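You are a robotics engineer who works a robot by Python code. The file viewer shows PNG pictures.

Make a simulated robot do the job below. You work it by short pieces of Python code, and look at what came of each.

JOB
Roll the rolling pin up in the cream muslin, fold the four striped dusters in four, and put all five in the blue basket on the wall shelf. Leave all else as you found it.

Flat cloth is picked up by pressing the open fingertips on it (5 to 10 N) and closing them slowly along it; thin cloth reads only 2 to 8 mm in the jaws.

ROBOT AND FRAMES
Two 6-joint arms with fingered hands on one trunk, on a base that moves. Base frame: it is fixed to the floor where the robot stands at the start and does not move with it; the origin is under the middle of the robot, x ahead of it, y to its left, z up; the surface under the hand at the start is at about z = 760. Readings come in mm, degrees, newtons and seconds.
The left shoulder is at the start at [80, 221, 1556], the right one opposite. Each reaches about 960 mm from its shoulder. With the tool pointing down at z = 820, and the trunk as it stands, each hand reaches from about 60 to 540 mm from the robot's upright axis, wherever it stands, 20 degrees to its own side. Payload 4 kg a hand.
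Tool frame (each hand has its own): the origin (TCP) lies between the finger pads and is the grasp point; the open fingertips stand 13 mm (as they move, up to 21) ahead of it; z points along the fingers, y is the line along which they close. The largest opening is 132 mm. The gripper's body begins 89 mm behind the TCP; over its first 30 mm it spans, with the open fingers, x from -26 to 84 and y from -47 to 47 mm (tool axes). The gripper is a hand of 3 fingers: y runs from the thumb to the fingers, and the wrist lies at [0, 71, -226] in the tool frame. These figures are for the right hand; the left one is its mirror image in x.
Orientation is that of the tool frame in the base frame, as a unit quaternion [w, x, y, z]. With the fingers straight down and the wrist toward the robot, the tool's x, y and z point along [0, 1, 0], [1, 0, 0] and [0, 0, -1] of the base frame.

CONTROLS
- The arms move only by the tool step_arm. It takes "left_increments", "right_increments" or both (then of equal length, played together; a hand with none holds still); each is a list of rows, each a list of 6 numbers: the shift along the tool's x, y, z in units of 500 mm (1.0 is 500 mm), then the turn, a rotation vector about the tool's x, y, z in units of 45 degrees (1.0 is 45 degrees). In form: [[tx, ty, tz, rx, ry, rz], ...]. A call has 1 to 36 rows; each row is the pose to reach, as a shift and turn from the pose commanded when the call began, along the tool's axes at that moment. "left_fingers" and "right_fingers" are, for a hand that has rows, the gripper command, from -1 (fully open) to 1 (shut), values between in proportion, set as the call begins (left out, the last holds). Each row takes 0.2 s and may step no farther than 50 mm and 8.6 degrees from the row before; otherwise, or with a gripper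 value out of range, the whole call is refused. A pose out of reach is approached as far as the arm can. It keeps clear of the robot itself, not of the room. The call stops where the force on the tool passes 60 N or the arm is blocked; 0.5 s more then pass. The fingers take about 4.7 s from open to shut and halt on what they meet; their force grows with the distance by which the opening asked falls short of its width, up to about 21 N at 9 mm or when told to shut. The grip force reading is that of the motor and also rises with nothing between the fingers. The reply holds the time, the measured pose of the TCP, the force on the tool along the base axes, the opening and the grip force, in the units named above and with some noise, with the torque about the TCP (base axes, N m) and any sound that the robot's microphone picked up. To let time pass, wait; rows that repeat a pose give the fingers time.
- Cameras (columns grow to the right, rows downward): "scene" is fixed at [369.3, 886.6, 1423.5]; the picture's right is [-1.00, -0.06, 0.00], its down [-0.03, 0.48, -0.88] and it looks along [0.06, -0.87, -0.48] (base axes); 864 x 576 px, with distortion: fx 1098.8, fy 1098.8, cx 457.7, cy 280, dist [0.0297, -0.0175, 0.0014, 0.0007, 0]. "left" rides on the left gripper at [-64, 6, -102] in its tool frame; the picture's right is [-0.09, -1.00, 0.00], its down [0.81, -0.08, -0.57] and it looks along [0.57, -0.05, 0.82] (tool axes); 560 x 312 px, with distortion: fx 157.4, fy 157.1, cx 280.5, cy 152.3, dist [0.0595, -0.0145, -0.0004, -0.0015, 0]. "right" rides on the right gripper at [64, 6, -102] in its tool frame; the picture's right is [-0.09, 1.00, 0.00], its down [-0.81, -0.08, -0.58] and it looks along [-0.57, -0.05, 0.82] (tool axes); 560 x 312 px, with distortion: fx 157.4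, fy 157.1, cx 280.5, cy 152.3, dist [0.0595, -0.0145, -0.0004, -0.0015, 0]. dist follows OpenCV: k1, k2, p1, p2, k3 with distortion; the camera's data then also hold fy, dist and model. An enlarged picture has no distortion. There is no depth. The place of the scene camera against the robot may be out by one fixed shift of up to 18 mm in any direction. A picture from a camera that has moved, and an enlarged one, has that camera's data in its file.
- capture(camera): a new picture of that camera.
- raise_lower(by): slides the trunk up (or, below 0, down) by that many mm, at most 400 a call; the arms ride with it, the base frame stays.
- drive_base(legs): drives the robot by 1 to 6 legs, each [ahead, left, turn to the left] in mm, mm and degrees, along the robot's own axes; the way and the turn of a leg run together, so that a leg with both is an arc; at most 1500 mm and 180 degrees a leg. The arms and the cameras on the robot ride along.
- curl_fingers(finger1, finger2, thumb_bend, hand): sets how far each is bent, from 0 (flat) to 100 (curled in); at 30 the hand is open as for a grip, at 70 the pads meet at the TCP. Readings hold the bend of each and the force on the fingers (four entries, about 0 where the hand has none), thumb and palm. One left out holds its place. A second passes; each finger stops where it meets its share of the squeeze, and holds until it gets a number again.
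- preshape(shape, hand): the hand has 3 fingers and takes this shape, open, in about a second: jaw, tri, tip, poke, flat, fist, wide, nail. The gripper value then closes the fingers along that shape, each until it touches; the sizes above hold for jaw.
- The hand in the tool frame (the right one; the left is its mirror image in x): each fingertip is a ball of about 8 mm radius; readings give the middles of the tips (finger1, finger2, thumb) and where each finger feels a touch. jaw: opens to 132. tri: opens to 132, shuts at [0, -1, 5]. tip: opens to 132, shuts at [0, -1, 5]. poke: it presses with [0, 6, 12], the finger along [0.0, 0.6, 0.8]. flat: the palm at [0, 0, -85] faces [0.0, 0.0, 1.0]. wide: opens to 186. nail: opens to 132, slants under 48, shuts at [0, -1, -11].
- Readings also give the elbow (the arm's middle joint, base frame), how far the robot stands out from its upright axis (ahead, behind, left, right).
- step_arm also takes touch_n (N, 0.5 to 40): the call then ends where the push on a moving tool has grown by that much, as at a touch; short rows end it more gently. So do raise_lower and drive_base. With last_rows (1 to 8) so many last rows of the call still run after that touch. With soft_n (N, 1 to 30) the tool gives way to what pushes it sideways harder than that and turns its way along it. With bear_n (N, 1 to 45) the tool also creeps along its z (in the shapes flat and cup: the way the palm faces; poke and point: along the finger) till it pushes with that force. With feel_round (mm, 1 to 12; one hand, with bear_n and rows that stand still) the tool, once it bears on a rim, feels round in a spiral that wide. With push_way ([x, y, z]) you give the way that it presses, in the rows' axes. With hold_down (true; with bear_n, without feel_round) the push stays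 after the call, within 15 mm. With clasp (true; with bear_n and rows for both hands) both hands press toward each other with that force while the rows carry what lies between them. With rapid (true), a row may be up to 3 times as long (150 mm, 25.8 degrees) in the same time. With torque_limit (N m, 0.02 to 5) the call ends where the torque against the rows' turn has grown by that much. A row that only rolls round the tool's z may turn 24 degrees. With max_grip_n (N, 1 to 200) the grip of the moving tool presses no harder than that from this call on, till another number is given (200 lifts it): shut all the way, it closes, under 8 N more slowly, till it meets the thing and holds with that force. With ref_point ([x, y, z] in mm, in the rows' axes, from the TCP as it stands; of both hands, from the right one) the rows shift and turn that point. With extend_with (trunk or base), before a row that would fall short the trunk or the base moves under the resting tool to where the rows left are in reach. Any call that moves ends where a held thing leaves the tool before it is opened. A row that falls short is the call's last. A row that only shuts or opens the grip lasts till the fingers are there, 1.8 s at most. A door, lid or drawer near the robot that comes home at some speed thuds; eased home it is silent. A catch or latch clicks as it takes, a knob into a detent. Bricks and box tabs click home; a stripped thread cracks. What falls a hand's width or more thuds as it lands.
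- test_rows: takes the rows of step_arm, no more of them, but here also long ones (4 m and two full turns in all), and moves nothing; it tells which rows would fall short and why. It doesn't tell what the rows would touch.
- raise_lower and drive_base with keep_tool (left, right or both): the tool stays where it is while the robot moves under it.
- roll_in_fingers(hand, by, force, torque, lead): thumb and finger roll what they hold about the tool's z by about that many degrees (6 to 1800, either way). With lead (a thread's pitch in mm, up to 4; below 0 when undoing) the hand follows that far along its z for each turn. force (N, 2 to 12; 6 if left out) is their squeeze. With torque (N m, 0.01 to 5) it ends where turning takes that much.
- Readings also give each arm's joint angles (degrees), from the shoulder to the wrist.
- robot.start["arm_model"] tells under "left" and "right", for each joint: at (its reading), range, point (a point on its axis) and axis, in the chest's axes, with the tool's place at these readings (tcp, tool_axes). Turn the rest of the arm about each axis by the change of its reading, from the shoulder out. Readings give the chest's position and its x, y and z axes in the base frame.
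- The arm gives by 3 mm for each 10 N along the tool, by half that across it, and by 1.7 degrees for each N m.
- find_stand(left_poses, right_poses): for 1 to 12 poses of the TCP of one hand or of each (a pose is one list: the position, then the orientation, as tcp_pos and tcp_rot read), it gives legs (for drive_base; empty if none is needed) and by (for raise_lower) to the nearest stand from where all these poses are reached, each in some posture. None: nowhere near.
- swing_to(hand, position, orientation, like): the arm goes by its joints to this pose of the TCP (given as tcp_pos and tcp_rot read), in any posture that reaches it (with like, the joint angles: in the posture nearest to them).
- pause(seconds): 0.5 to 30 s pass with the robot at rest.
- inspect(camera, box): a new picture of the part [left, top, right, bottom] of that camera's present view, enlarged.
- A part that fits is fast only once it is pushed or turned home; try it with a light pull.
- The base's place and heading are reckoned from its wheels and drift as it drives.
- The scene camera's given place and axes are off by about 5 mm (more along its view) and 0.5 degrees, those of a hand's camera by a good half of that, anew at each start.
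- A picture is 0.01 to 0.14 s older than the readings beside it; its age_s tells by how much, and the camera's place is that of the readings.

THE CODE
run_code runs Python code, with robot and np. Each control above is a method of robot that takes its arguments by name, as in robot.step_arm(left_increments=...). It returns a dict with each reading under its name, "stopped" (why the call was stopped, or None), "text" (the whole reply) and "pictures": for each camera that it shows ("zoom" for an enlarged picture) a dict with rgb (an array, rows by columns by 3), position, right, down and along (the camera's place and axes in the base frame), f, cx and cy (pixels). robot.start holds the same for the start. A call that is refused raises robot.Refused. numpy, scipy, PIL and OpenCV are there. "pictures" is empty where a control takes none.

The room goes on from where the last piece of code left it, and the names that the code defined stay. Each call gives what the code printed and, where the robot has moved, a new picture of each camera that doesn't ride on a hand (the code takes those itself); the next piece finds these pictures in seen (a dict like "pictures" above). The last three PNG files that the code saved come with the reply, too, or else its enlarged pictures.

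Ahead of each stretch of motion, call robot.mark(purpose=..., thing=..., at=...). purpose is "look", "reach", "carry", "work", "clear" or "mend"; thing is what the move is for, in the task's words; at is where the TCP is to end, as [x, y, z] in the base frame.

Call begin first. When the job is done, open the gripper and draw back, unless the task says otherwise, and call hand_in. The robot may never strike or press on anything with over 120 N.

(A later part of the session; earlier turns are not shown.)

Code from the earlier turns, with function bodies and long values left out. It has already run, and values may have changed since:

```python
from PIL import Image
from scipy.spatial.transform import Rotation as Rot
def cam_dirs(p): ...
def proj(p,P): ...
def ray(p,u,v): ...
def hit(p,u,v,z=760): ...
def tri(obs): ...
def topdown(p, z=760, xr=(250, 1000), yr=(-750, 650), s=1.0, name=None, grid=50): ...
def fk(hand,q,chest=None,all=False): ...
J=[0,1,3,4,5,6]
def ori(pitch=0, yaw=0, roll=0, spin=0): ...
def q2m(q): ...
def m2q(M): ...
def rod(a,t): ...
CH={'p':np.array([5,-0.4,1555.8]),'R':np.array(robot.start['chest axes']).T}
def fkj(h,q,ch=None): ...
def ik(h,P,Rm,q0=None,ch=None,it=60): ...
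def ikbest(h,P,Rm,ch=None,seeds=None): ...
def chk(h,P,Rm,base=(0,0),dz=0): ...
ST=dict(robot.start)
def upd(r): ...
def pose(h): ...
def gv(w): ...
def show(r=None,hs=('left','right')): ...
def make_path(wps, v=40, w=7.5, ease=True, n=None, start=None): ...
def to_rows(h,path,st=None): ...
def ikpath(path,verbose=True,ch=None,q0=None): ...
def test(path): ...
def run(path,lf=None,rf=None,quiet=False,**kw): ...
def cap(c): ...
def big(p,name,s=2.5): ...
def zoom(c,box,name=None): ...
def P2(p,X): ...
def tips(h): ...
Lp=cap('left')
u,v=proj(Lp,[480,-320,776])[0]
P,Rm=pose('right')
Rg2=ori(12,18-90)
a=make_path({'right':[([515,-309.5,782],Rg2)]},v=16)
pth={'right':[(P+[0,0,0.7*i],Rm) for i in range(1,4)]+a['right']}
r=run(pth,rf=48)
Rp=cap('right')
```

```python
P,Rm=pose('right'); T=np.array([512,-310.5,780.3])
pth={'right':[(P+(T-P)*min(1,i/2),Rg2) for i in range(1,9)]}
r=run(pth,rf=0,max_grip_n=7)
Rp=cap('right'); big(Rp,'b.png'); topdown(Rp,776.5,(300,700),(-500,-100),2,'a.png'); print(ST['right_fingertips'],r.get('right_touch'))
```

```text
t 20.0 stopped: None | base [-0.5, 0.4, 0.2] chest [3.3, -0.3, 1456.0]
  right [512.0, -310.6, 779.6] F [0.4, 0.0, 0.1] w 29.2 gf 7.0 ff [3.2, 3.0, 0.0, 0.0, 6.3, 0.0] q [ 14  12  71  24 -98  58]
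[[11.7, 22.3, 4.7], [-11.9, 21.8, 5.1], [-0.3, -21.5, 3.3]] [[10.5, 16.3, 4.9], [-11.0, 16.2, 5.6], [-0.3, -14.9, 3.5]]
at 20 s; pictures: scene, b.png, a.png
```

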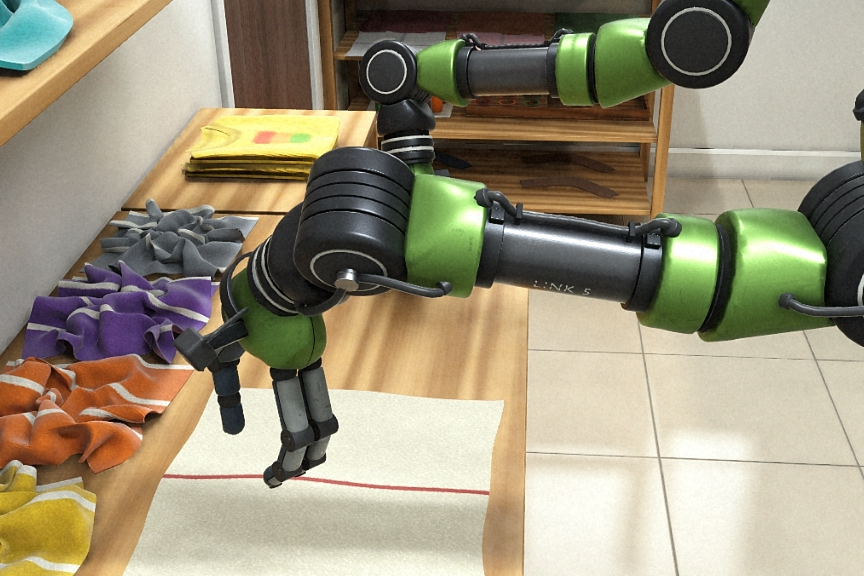

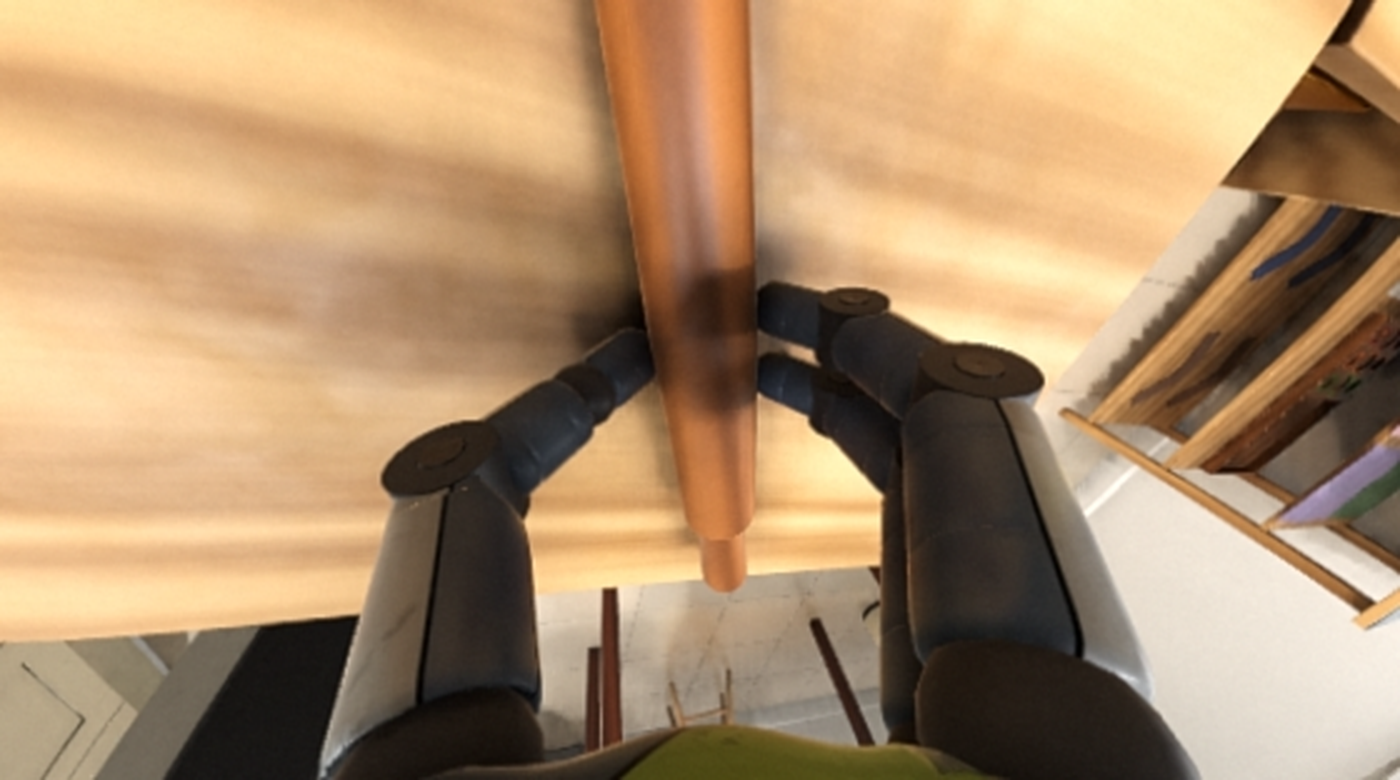

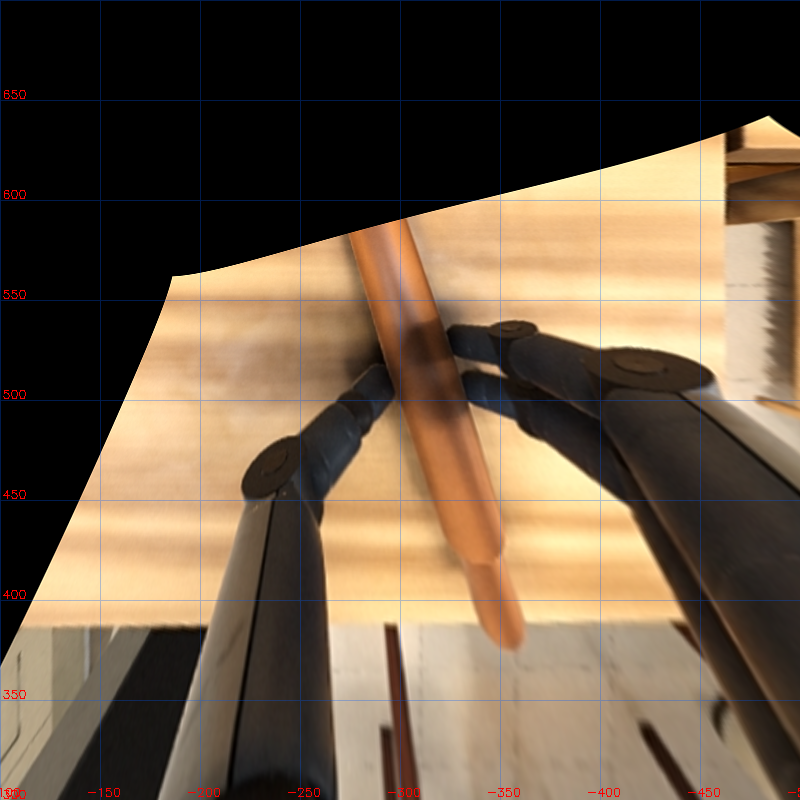

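```python
robot.mark(purpose='carry',thing='rolling pin',at=[580,90,782])
P,Rm=pose('right')
r=run(make_path({'right':[(P+[0,0,45],Rm)]},v=14),max_grip_n=10)
Rp=cap('right'); big(Rp,'b.png')
assert ST['right_gripper_width']>26
r=upd(robot.drive_base(legs=[[35,95,0]])); show(r)
Rpl=ori(12,0.5)
pth=make_path({'right':[([560,-60,828],ori(14,-35)),([577,90,812],Rpl)]},v=35,w=6); test(pth)
```

```text
t 21.6 stopped: None | base [-0.5, 0.4, 0.2] chest [3.2, -0.3, 1456.0]
  right [511.8, -310.8, 824.8] F [0.1, 0.0, -1.5] w 29.2 gf 10.1 ff [4.4, 4.8, 0.0, 0.0, 9.5, 0.0] q [  14   11   80   24 -105   61]
t 23.7 stopped: None | base [29.3, 90.2, 0.3] chest [35.4, 89.4, 1456.0]
  left [599.3, 292.3, 891.1] F [0.0, 0.5, 0.8] w 49.6 gf 0.1 ff [0.1, 0.0, 0.0, 0.0, 0.1, 0.0] q [  4   2  98  31 -62 129]
  right [545.2, -218.3, 824.9] F [-0.2, 0.1, -1.3] w 29.2 gf 10.2 ff [4.3, 4.8, 0.0, 0.1, 9.5, 0.0] q [  14   11   80   24 -105   61]
right rows 15 min margin 5 at 9 max err 0.0 max dq 5 q_end [ -24   27   54   11 -106   25] wrist end [ 599.   90. 1047.] wrist xmax [ 599.   90. 1047.]
every row is in reach
right fingertips at the last pose, as now bent (base frame): [[600.0, 103.0, 811.0], [600.0, 79.0, 811.0], [556.0, 91.0, 804.0]]
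at 24 s; pictures: scene, b.png
```

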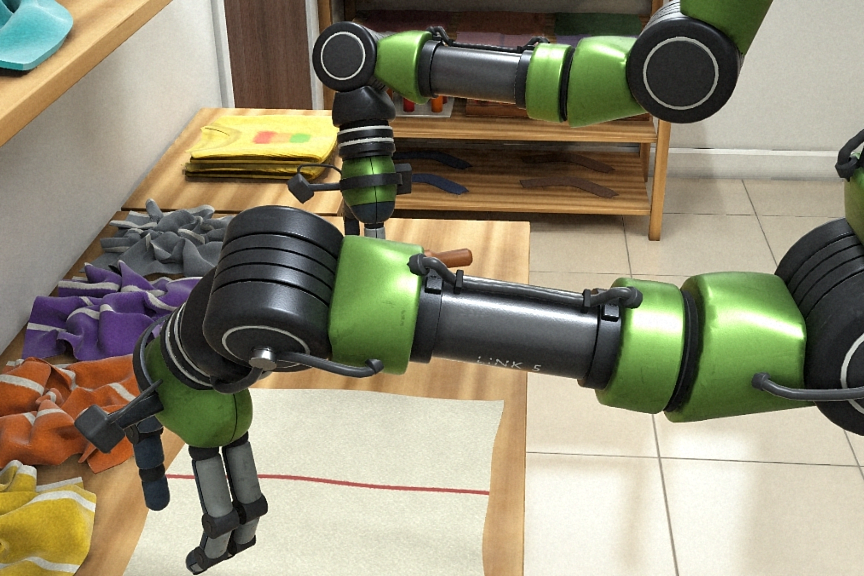

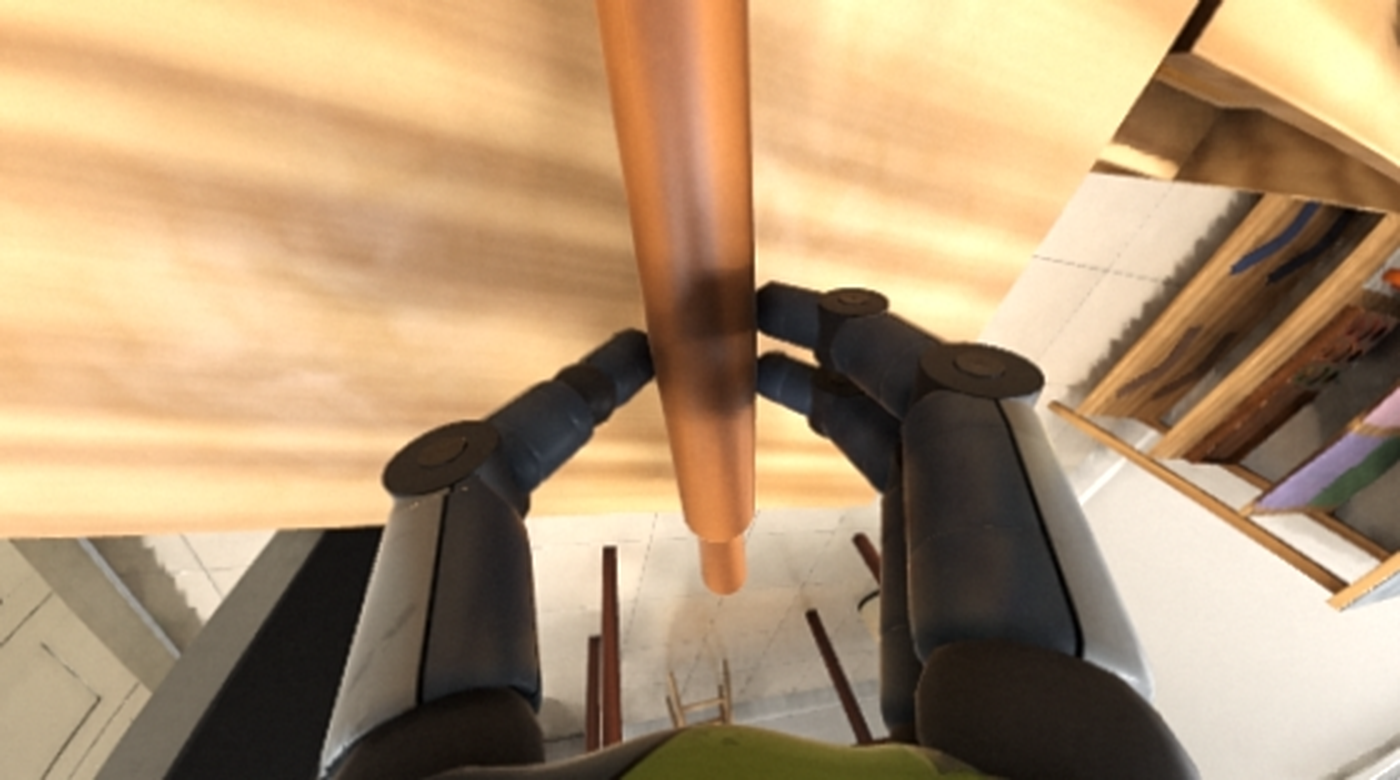

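```python
r=run(pth)
Rp=cap('right'); Lp=cap('left')
a=topdown(Rp,761,(330,760),(-120,320),1.6); b=topdown(Lp,761,(330,760),(-120,320),1.6)
Image.fromarray(np.hstack([b,a])).save('a.png')
zc=ST['right_tcp_pos'][2]-4
a=topdown(Rp,zc,(480,700),(-120,320),1.6); b=topdown(Lp,zc,(480,700),(-120,320),1.6)
Image.fromarray(np.hstack([b,a])).save('b.png'); big(Lp,'c.png')
```

```text
t 27.7 stopped: None | base [29.3, 90.3, 0.3] chest [36.5, 92.1, 1456.0]
  right [577.1, 91.8, 811.9] F [0.3, -0.1, -0.6] w 28.3 gf 10.4 ff [4.3, 4.0, 0.1, 0.0, 8.6, 0.0] q [ -24   26   56   12 -107   25]
at 28 s; pictures: scene, a.png, b.png, c.png
```

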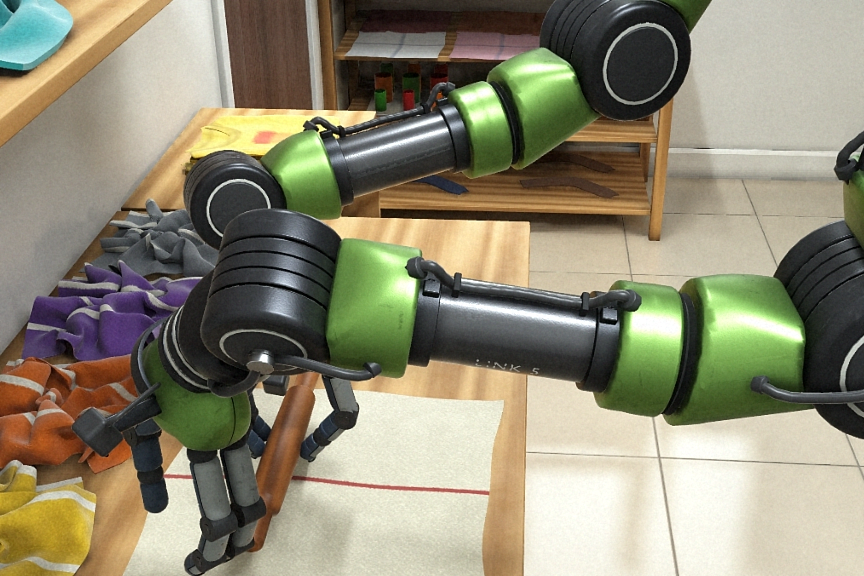

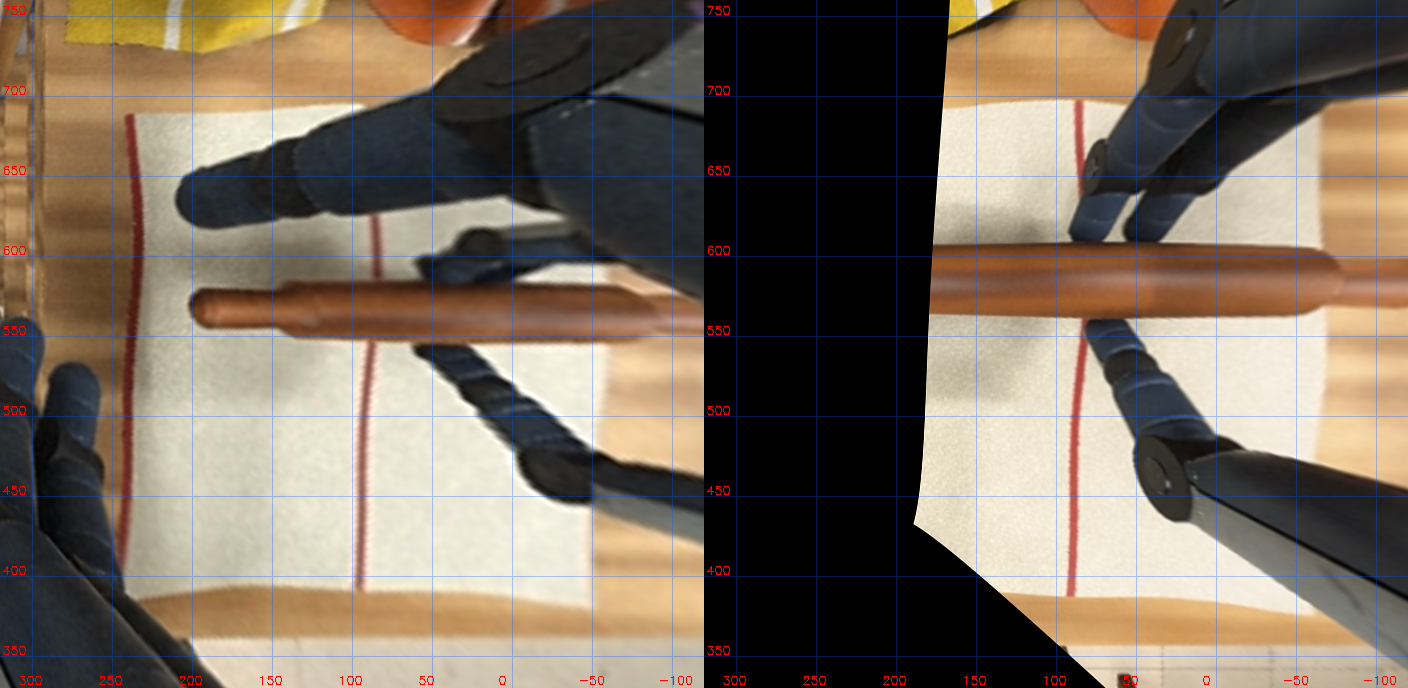

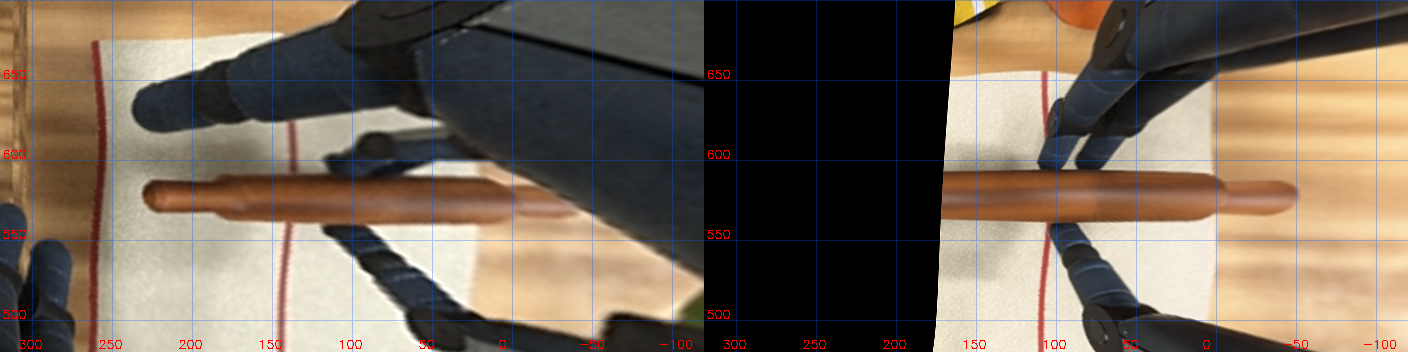

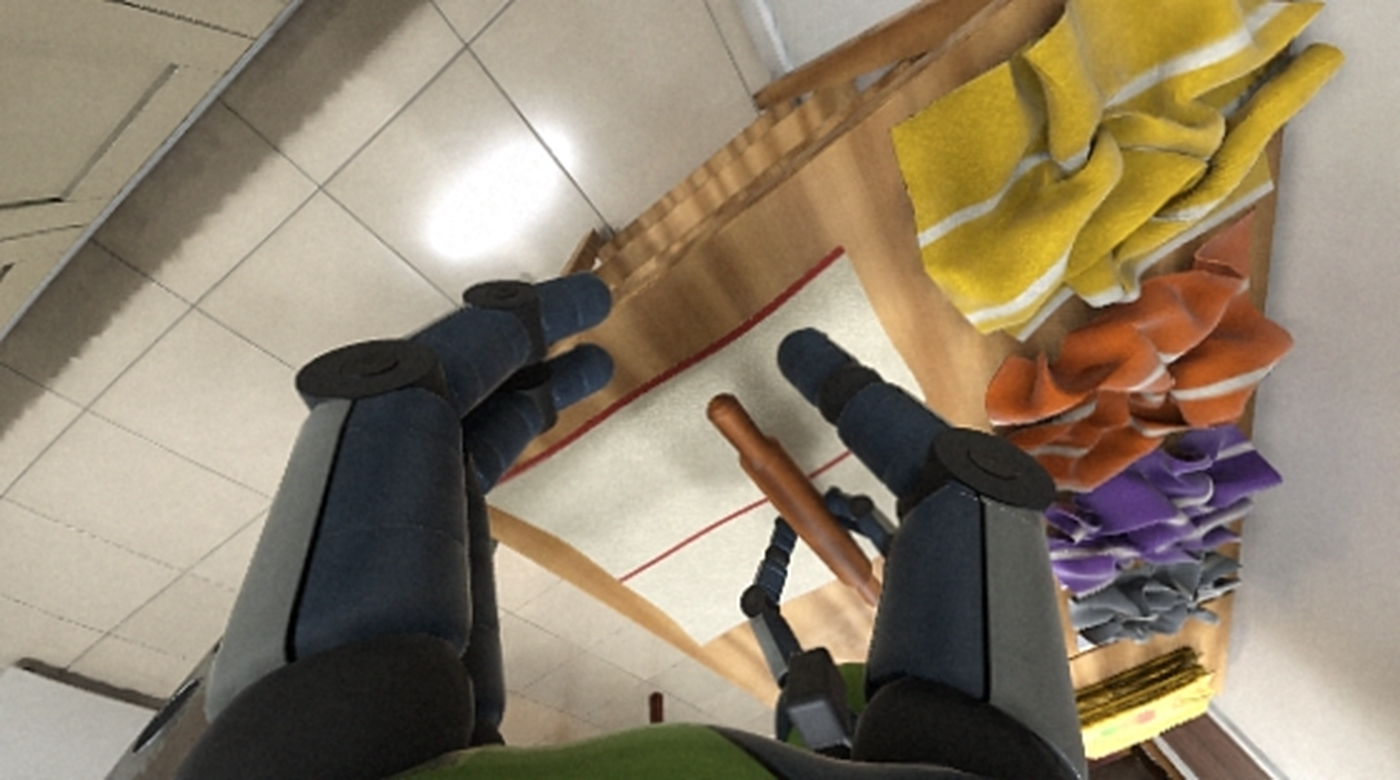

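```python
r=run(make_path({'right':[([572,89,790],ori(12,0.3))]},v=12))
r=run(make_path({'right':[([572,89,780.5],ori(12,0.3))]},v=2.5,ease=False),touch_n=3)
robot.mark(purpose='clear',thing='rolling pin',at=[575,80,840])
P,Rm=pose('right')
r=run({'right':[(P+[0,0,min(1.0*i,3)],Rm) for i in range(1,5)]},rf=50)
Rp=cap('right'); Lp=cap('left')
a=topdown(Rp,777,(330,760),(-120,320),1.6); b=topdown(Lp,777,(330,760),(-120,320),1.6)
Image.fromarray(np.hstack([b,a])).save('a.png')
```

```text
t 28.9 stopped: None | base [29.3, 90.3, 0.3] chest [36.5, 92.0, 1456.0]
  right [572.6, 87.9, 790.3] F [0.3, -0.1, -0.6] w 28.3 gf 10.6 ff [4.3, 4.1, 0.1, 0.0, 8.7, 0.0] q [ -24   26   52   11 -103   24]
t 30.4 stopped: None | base [29.3, 90.3, 0.3] chest [36.4, 92.0, 1456.0]
  right [572.1, 88.9, 780.1] F [0.5, -0.1, 0.1] w 28.3 gf 10.0 ff [4.4, 3.9, 0.1, 0.1, 8.7, 0.0] q [ -24   27   49   11 -101   24]
t 31.3 stopped: None | base [29.3, 90.3, 0.3] chest [36.3, 92.1, 1456.0]
  right [572.3, 89.1, 782.7] F [0.5, 0.2, 0.5] w 49.9 gf 0.0 ff [0.1, 0.0, 0.1, 0.0, 0.1, 0.0] q [ -24   27   50   11 -102   24]
at 31 s; pictures: scene, a.png
```

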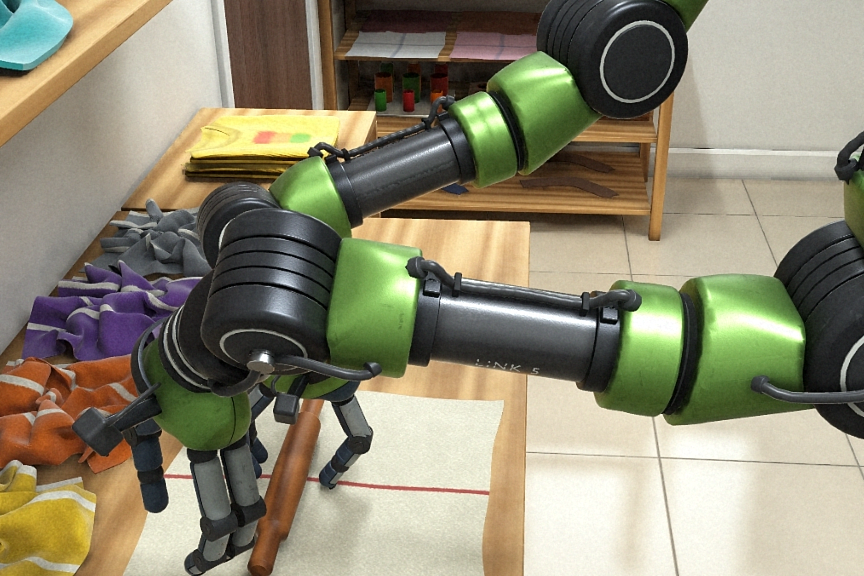

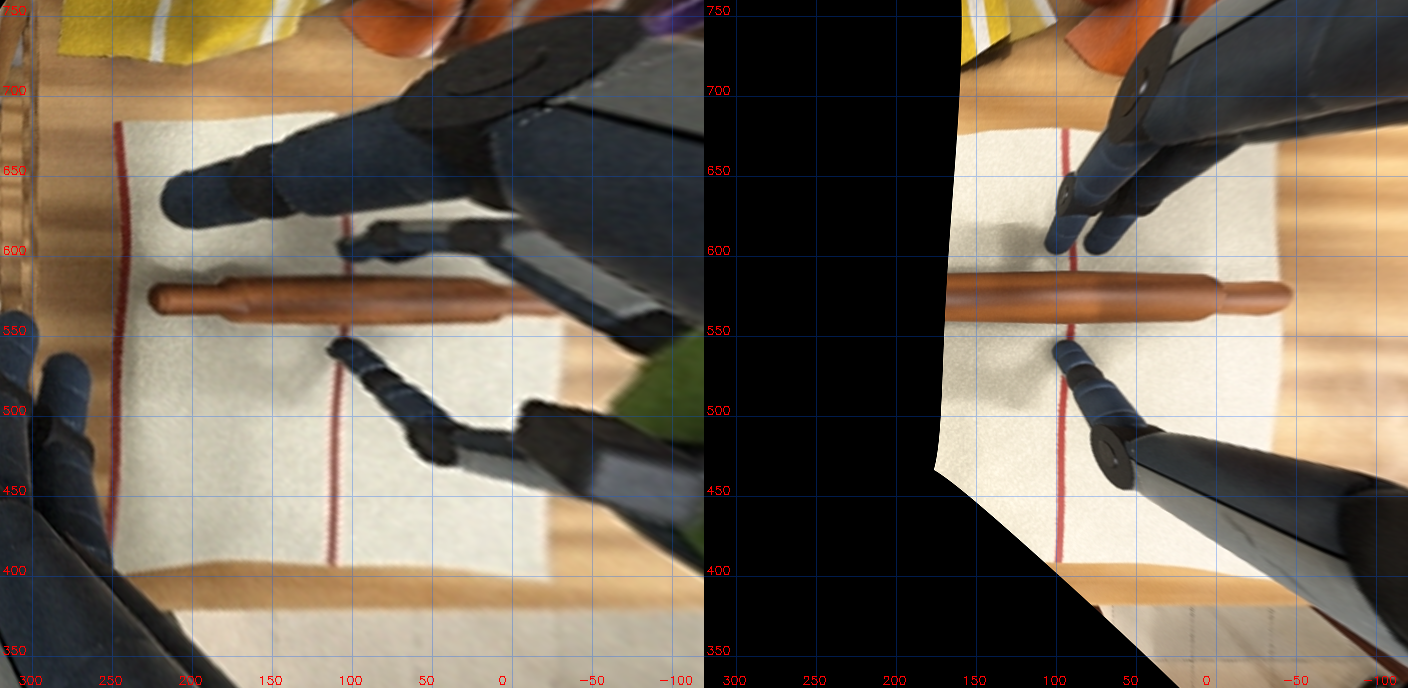

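```python
def mir(pitch=0,yaw=0,roll=0,spin=0): return {'right':ori(pitch,yaw,roll,spin),'left':ori(pitch,-yaw,-roll,-spin)}
Rf=mir(0,0,0,-155)
P,Rm=pose('right'); PL,RL=pose('left')
pth=make_path({'right':[(P+[-6,0,42],ori(14,0)),([610,20,838],ori(6,0,0,-80)),([657,-25,805],Rf['right'])],
               'left':[(PL+[5,-5,-5],RL),([635,240,850],ori(5,0,0,148)),([659,203,805],Rf['left'])]},v=30)
test(pth)
for nm,X,o in (('pinch',[657,-25,772],Rf['right']),('top',[600,-25,850],ori(20,0,0,-155)),('end',[530,-25,790],ori(45,0,0,-155)),('roll0',[590,20,810],ori(55,15,0,-25)),('roll1',[390,20,820],ori(55,15,0,-25))):
    b=ikbest('right',X,o,CH); print(nm,None if b is None else (round(b[2]),np.round(b[0][J])))
```

```text
right rows 25 min margin 6 at 2 max err 0.0 max dq 9 q_end [ -9  18  65  15 -45 157] wrist end [ 593.  -55. 1031.] wrist xmax [ 601.  -21. 1067.]
left rows 25 min margin 14 at 24 max err 0.1 max dq 2 q_end [-10  19  64  14 -44 158] wrist end [ 595.  233. 1031.] wrist xmax [ 595.  233. 1031.]
every row is in reach
left fingertips at the last pose, as now bent (base frame): [[634.0, 227.0, 799.0], [624.0, 205.0, 799.0], [690.0, 188.0, 801.0]]
right fingertips at the last pose, as now bent (base frame): [[631.0, -50.0, 800.0], [621.0, -28.0, 800.0], [687.0, -11.0, 801.0]]
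pinch (18, array([ -9.,  20.,  56.,  17., -38., 154.]))
top (15, array([-12.,  -3.,  93.,  11., -32., 157.]))
end (19, array([-19., -16.,  81.,  10.,  18., 153.]))
roll0 (50, array([-13.,  -3.,  84.,  18., -65.,  10.]))
roll1 (35, array([-30., -31., 108.,  13., -57.,  27.]))
at 31 s; pictures: scene
```

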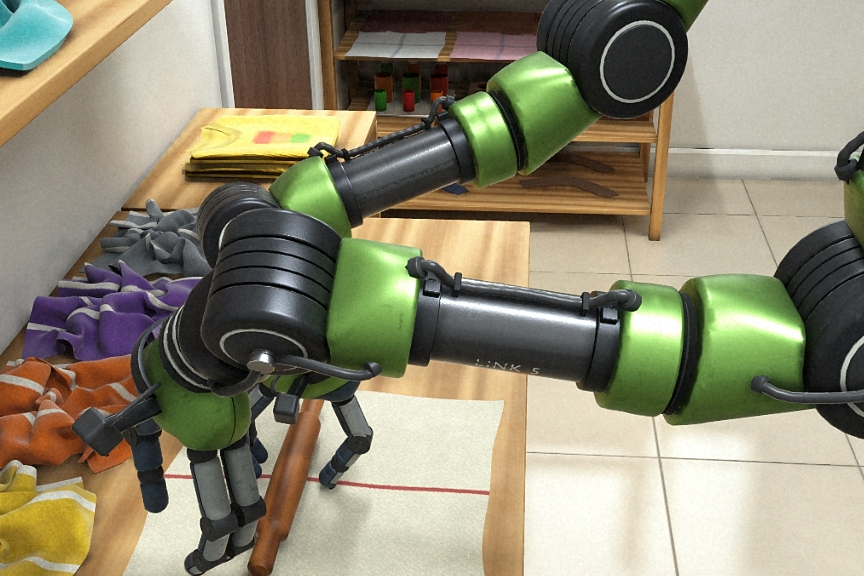

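```python
def lvl(Rm,w=34):
    # tilt so that the shorter thumb stands as low as the fingers
    return Rm@Rot.from_euler('x',-np.degrees(1.8/(w+16)),degrees=True).as_matrix()
Rfl={h:lvl(Rf[h]) for h in Rf}
print([ (Rfl['right']@np.array(t))[2] for t in ([0,25,5.2],[0,-25,3.4])])
robot.mark(purpose='reach',thing='cream muslin',at=[657,-25,773])
pth=make_path({'right':[(P+[-6,0,42],ori(14,0)),([610,20,838],ori(6,0,0,-80)),([657,-25,800],Rfl['right'])],
               'left':[(PL+[5,-5,-5],RL),([635,240,850],ori(5,0,0,148)),([659,203,800],Rfl['left'])]},v=30)
r=run(pth,lf=34)
def both(z=761,xr=(330,760),yr=(-120,320),s=1.6,name='a.png'):
    global Lp,Rp
    Rp=cap('right'); Lp=cap('left')
    Image.fromarray(np.hstack([topdown(Lp,z,xr,yr,s),topdown(Rp,z,xr,yr,s)])).save(name)
def raw(name='b.png',s=1.6):
    im=Image.fromarray(np.hstack([Lp['rgb'],Rp['rgb']])); im.resize((int(im.width*s),int(im.height*s)),Image.LANCZOS).save(name)
both(761,(500,780),(-120,320)); raw()
```

```text
[np.float64(-4.296825151304348), np.float64(-4.297602650532053)]
t 36.9 stopped: None | base [29.3, 90.3, 0.3] chest [36.8, 91.2, 1456.0]
  right [656.2, -26.0, 800.2] F [-0.9, 0.2, 0.7] w 50.2 gf 0.1 ff [0.0, 0.0, 0.1, 0.0, 0.1, 0.0] q [ -9  18  64  14 -46 158]
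  left [659.2, 202.7, 800.6] F [0.3, 0.4, 0.1] w 34.4 gf 0.0 ff [0.0, 0.0, 0.0, 0.0, 0.1, 0.0] q [-10  20  63  13 -46 158]
at 37 s; pictures: scene, a.png, b.png
```

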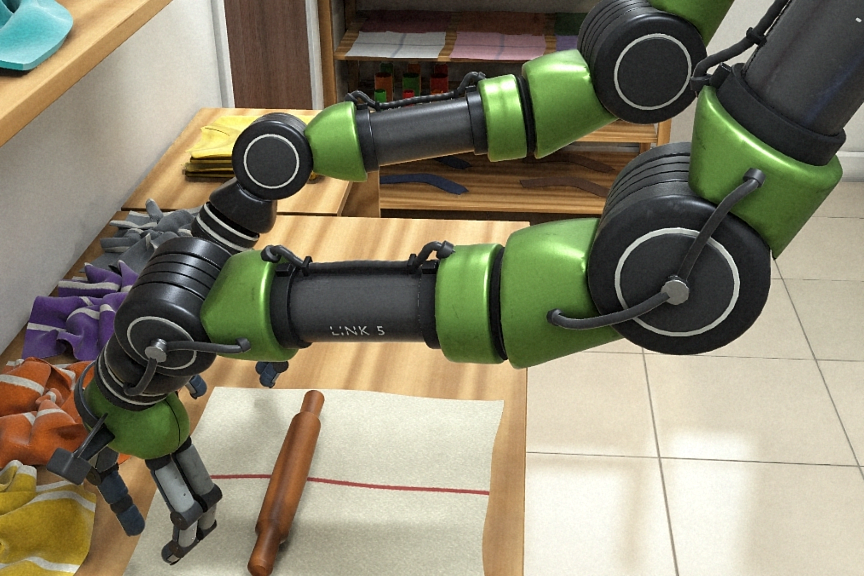

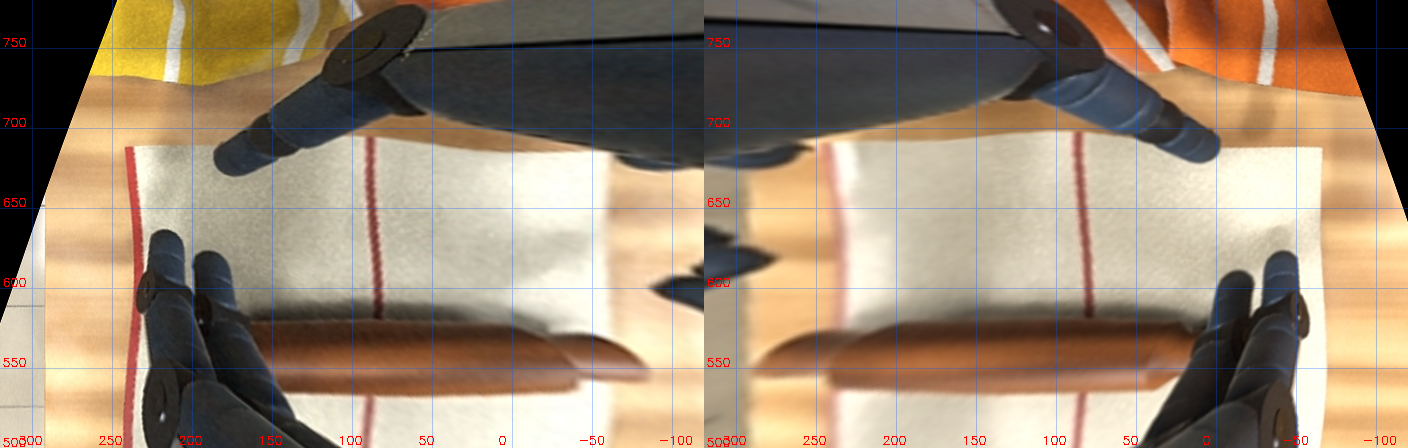

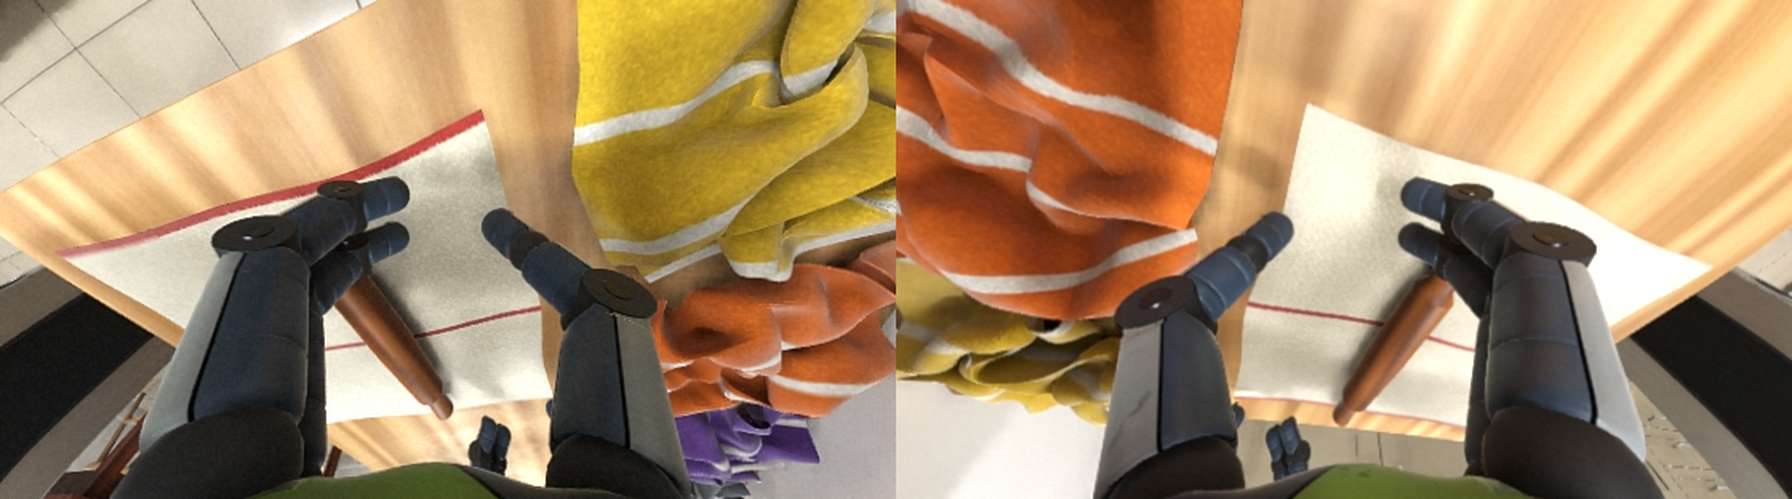

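```python
r=run(make_path({'right':[([658,-26,775.5],Rfl['right'])],'left':[([659,203,775.5],Rfl['left'])]},v=10),rf=34,max_grip_n=200)
def still(hs,n,lf=None,rf=None,**kw):
    args={h+'_increments':[[0.]*6]*n for h in hs}
    if lf is not None: args['left_fingers']=gv(lf)
    if rf is not None: args['right_fingers']=gv(rf)
    r=upd(robot.step_arm(**args,**kw)); show(r,hs); return r
B=('left','right')
r=still(B,4,bear_n=6); print(tips('left'),tips('right'))
r=still(B,8,lf=0,rf=0,bear_n=6); print(ST['left_fingertips'],ST['right_fingertips'])
both(761,(500,780),(-120,320)); raw()
```

```text
t 38.7 stopped: None | base [29.3, 90.3, 0.3] chest [36.5, 91.2, 1456.1]
  right [658.2, -26.2, 776.1] F [-0.4, -0.3, 2.3] w 33.4 gf 0.0 ff [0.0, 0.0, 0.0, 0.1, 0.0, 0.0] q [ -9  20  57  15 -41 156]
  left [658.6, 202.4, 775.6] F [0.3, 0.4, 2.0] w 34.6 gf 0.1 ff [0.0, 0.1, 0.0, 0.0, 0.0, 0.1] q [-10  21  56  15 -40 157]
t 40.2 stopped: None | base [29.3, 90.3, 0.3] chest [35.5, 91.1, 1456.1]
  left [659.1, 202.2, 774.9] F [0.2, 0.7, 4.9] w 35.4 gf 0.1 ff [0.1, 0.0, 0.1, 0.1, 0.0, 0.0] q [-10  21  56  15 -40 156]
  right [658.3, -25.2, 775.7] F [0.1, -0.6, 6.5] w 33.8 gf 0.1 ff [0.0, 0.1, 0.0, 0.1, 0.0, 0.0] q [ -9  20  57  15 -40 156]
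[[642.41754164 223.7797155  770.18497485]
 [631.11323574 202.34876147 770.69180603]
 [682.82734127 191.57931078 770.67693991]] [[640.67086739 -46.53168626 770.85615393]
 [630.88178699 -25.05745396 770.89154121]
 [681.52854642 -14.2630316  770.70126482]]
t 44.8 stopped: None | base [29.3, 90.3, 0.3] chest [35.0, 91.2, 1456.1]
  left [658.7, 202.6, 772.7] F [-0.2, -0.3, 5.5] w 0.0 gf 21.1 ff [0.0, 0.0, 0.1, 0.0, 0.1, 0.0] q [-10  22  54  14 -40 157]
  right [657.3, -25.0, 773.8] F [-0.7, 0.1, 6.6] w 0.0 gf 21.1 ff [0.0, 0.0, 0.1, 0.1, 0.1, 0.0] q [ -9  21  56  15 -41 156]
[[-12.3, 0.0, 3.7], [11.8, 0.2, 3.4], [0.0, -2.9, 3.0]] [[11.6, -0.2, 4.4], [-12.1, -0.1, 4.2], [0.0, -4.5, 1.4]]
at 45 s; pictures: scene, a.png, b.png
```

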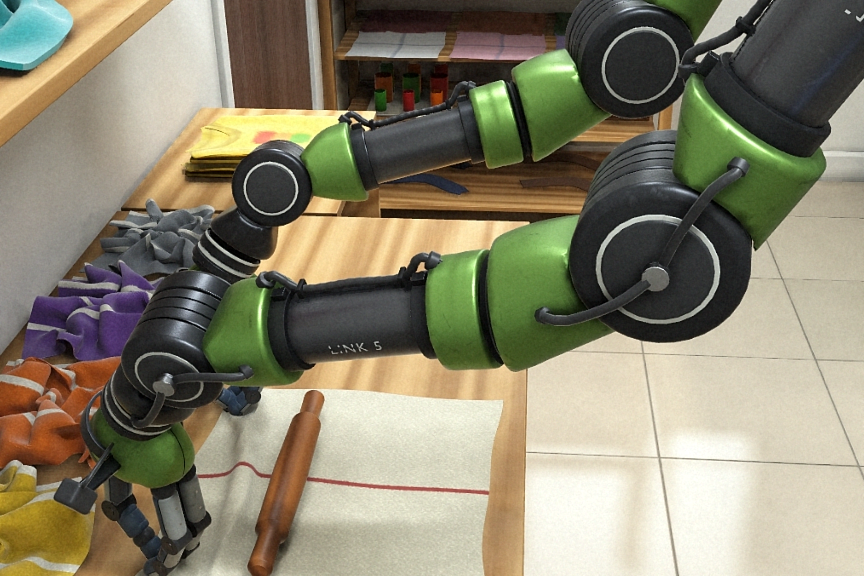

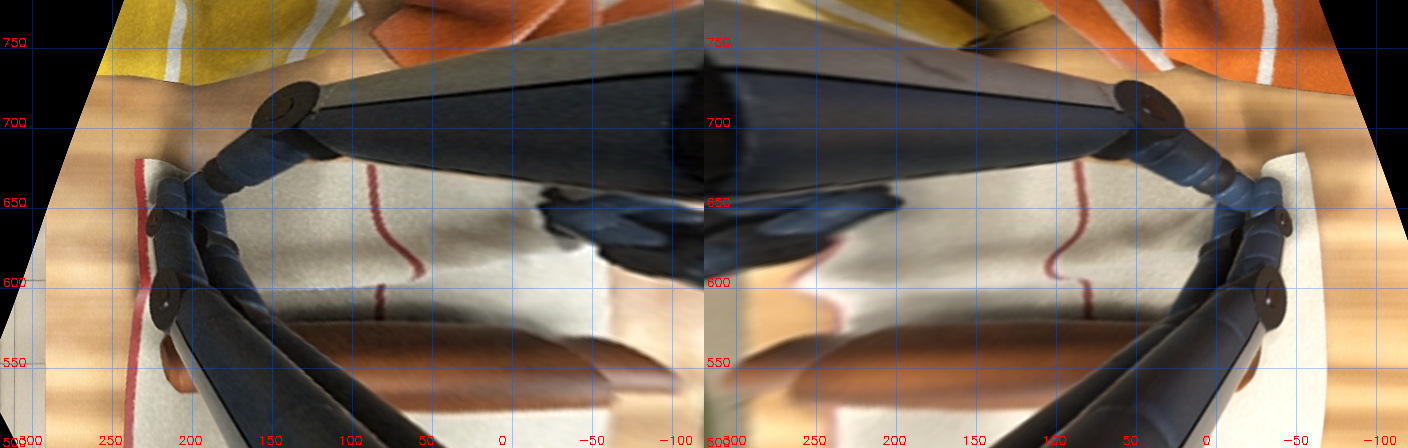

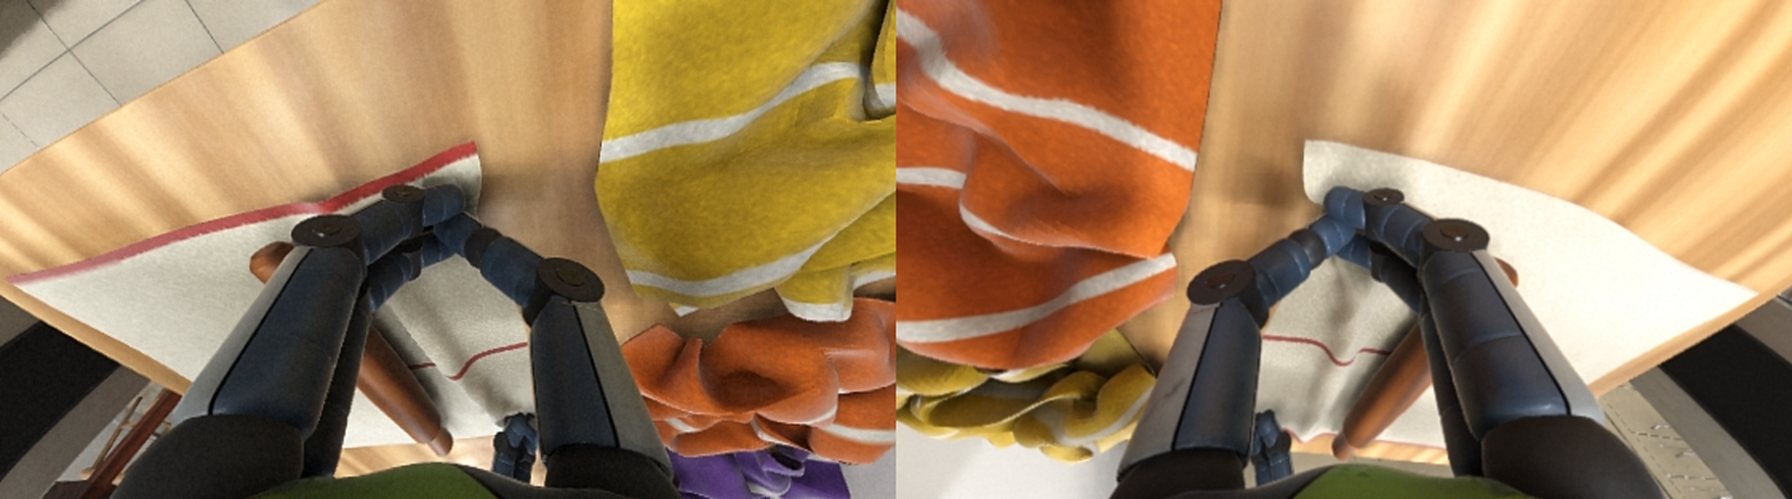

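```python
print(r['text'])
zoom('left',[200,70,360,190],'a.png'); zoom('right',[200,70,360,190],'b.png'); zoom('scene',[100,370,409,576],'c.png');
```

```text
time_s: 44.8
left_tcp_pos: [658.7, 202.6, 772.7]
left_tcp_rot: [-0.009, -0.537, 0.843, 0.017]
left_ft_force: [-0.2, -0.3, 5.5]
left_mean force: [-0.66, 0.02, 6.14]
left_moment: [0.06, 0.05, -0.01]
left_gripper_width: 0.0
left_finger_force: 21.1
left_shape: jaw
left_bend: [73.0, 73.0, 74.0]
left_finger forces: [0.0, 0.0, 0.1, 0.0, 0.1, 0.0]
left_fingertips: [[-12.3, 0.0, 3.7], [11.8, 0.2, 3.4], [0.0, -2.9, 3.0]]
left_joint angles: [-10.0, 21.5, 0.0, 54.4, 14.2, -39.9, 156.8]
left_elbow: [283.0, 283.0, 1121.0]
right_tcp_pos: [657.3, -25.0, 773.8]
right_tcp_rot: [0.016, 0.844, -0.536, -0.008]
right_ft_force: [-0.7, 0.1, 6.6]
right_mean force: [-0.7, 0.5, 5.96]
right_moment: [-0.06, -0.04, -0.03]
right_gripper_width: 0.0
right_finger_force: 21.1
right_shape: jaw
right_bend: [74.0, 73.0, 72.0]
right_finger forces: [0.0, 0.0, 0.1, 0.1, 0.1, 0.0]
right_fingertips: [[11.6, -0.2, 4.4], [-12.1, -0.1, 4.2], [0.0, -4.5, 1.4]]
right_joint angles: [-9.0, 20.6, 0.0, 56.1, 14.8, -40.6, 155.7]
right_elbow: [279.0, -103.0, 1119.0]
left joints allow a turn about the tool's z of: [60.0, -10.0]
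right joints allow a turn about the tool's z of: [10.0, -70.0]
trunk travel left (down, up): [-709.0, 131.0]
robot x, y, heading: [29.3, 90.3, 0.3]
stands out: [680.0, 290.0, 300.0, 300.0]
chest position: [35.0, 91.2, 1456.1]
chest axes: [[1.0, 0.0032, -0.0014], [-0.0032, 1.0, 0.0], [0.0014, 0.0, 1.0]]
at 45 s; pictures: a.png, b.png, c.png
```

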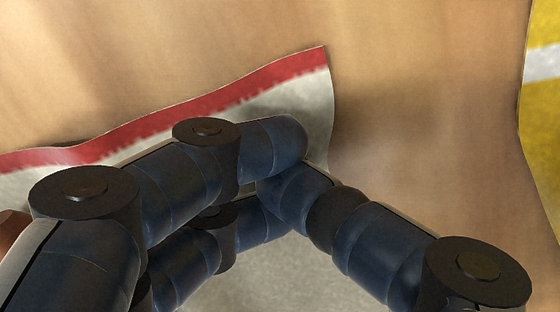

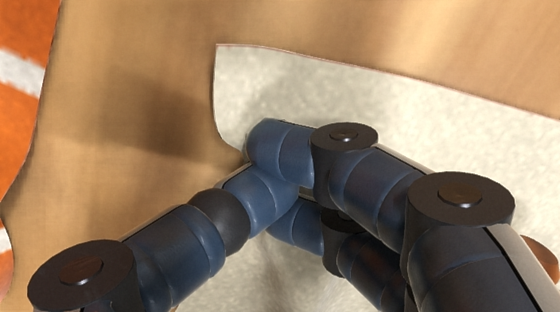

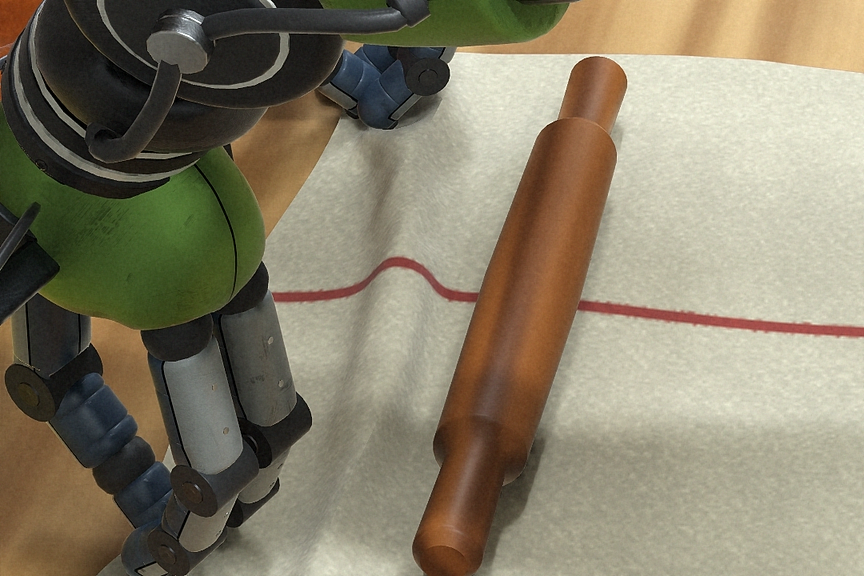

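```python
robot.mark(purpose='work',thing='cream muslin',at=[655,-25,798])
r=run(make_path({'right':[([655,-25,798],Rfl['right'])],'left':[([656,203,798],Rfl['left'])]},v=8))
both(761,(500,780),(-120,320)); raw(); zoom('scene',[100,370,409,576],'c.png');
```

```text
t 46.6 stopped: None | base [29.3, 90.3, 0.3] chest [36.9, 91.2, 1456.0]
  right [655.2, -25.5, 795.0] F [0.1, 0.2, 0.1] w 0.0 gf 21.4 ff [0.0, 0.0, 0.0, 0.1, 0.1, 0.0] q [ -9  19  63  14 -45 158]
  left [655.7, 203.1, 795.2] F [0.4, 0.5, -0.4] w 0.0 gf 3.0 ff [0.0, 0.1, 0.1, 0.0, 0.0, 0.0] q [-10  19  62  14 -45 158]
at 47 s; pictures: scene, a.png, b.png, c.png
```

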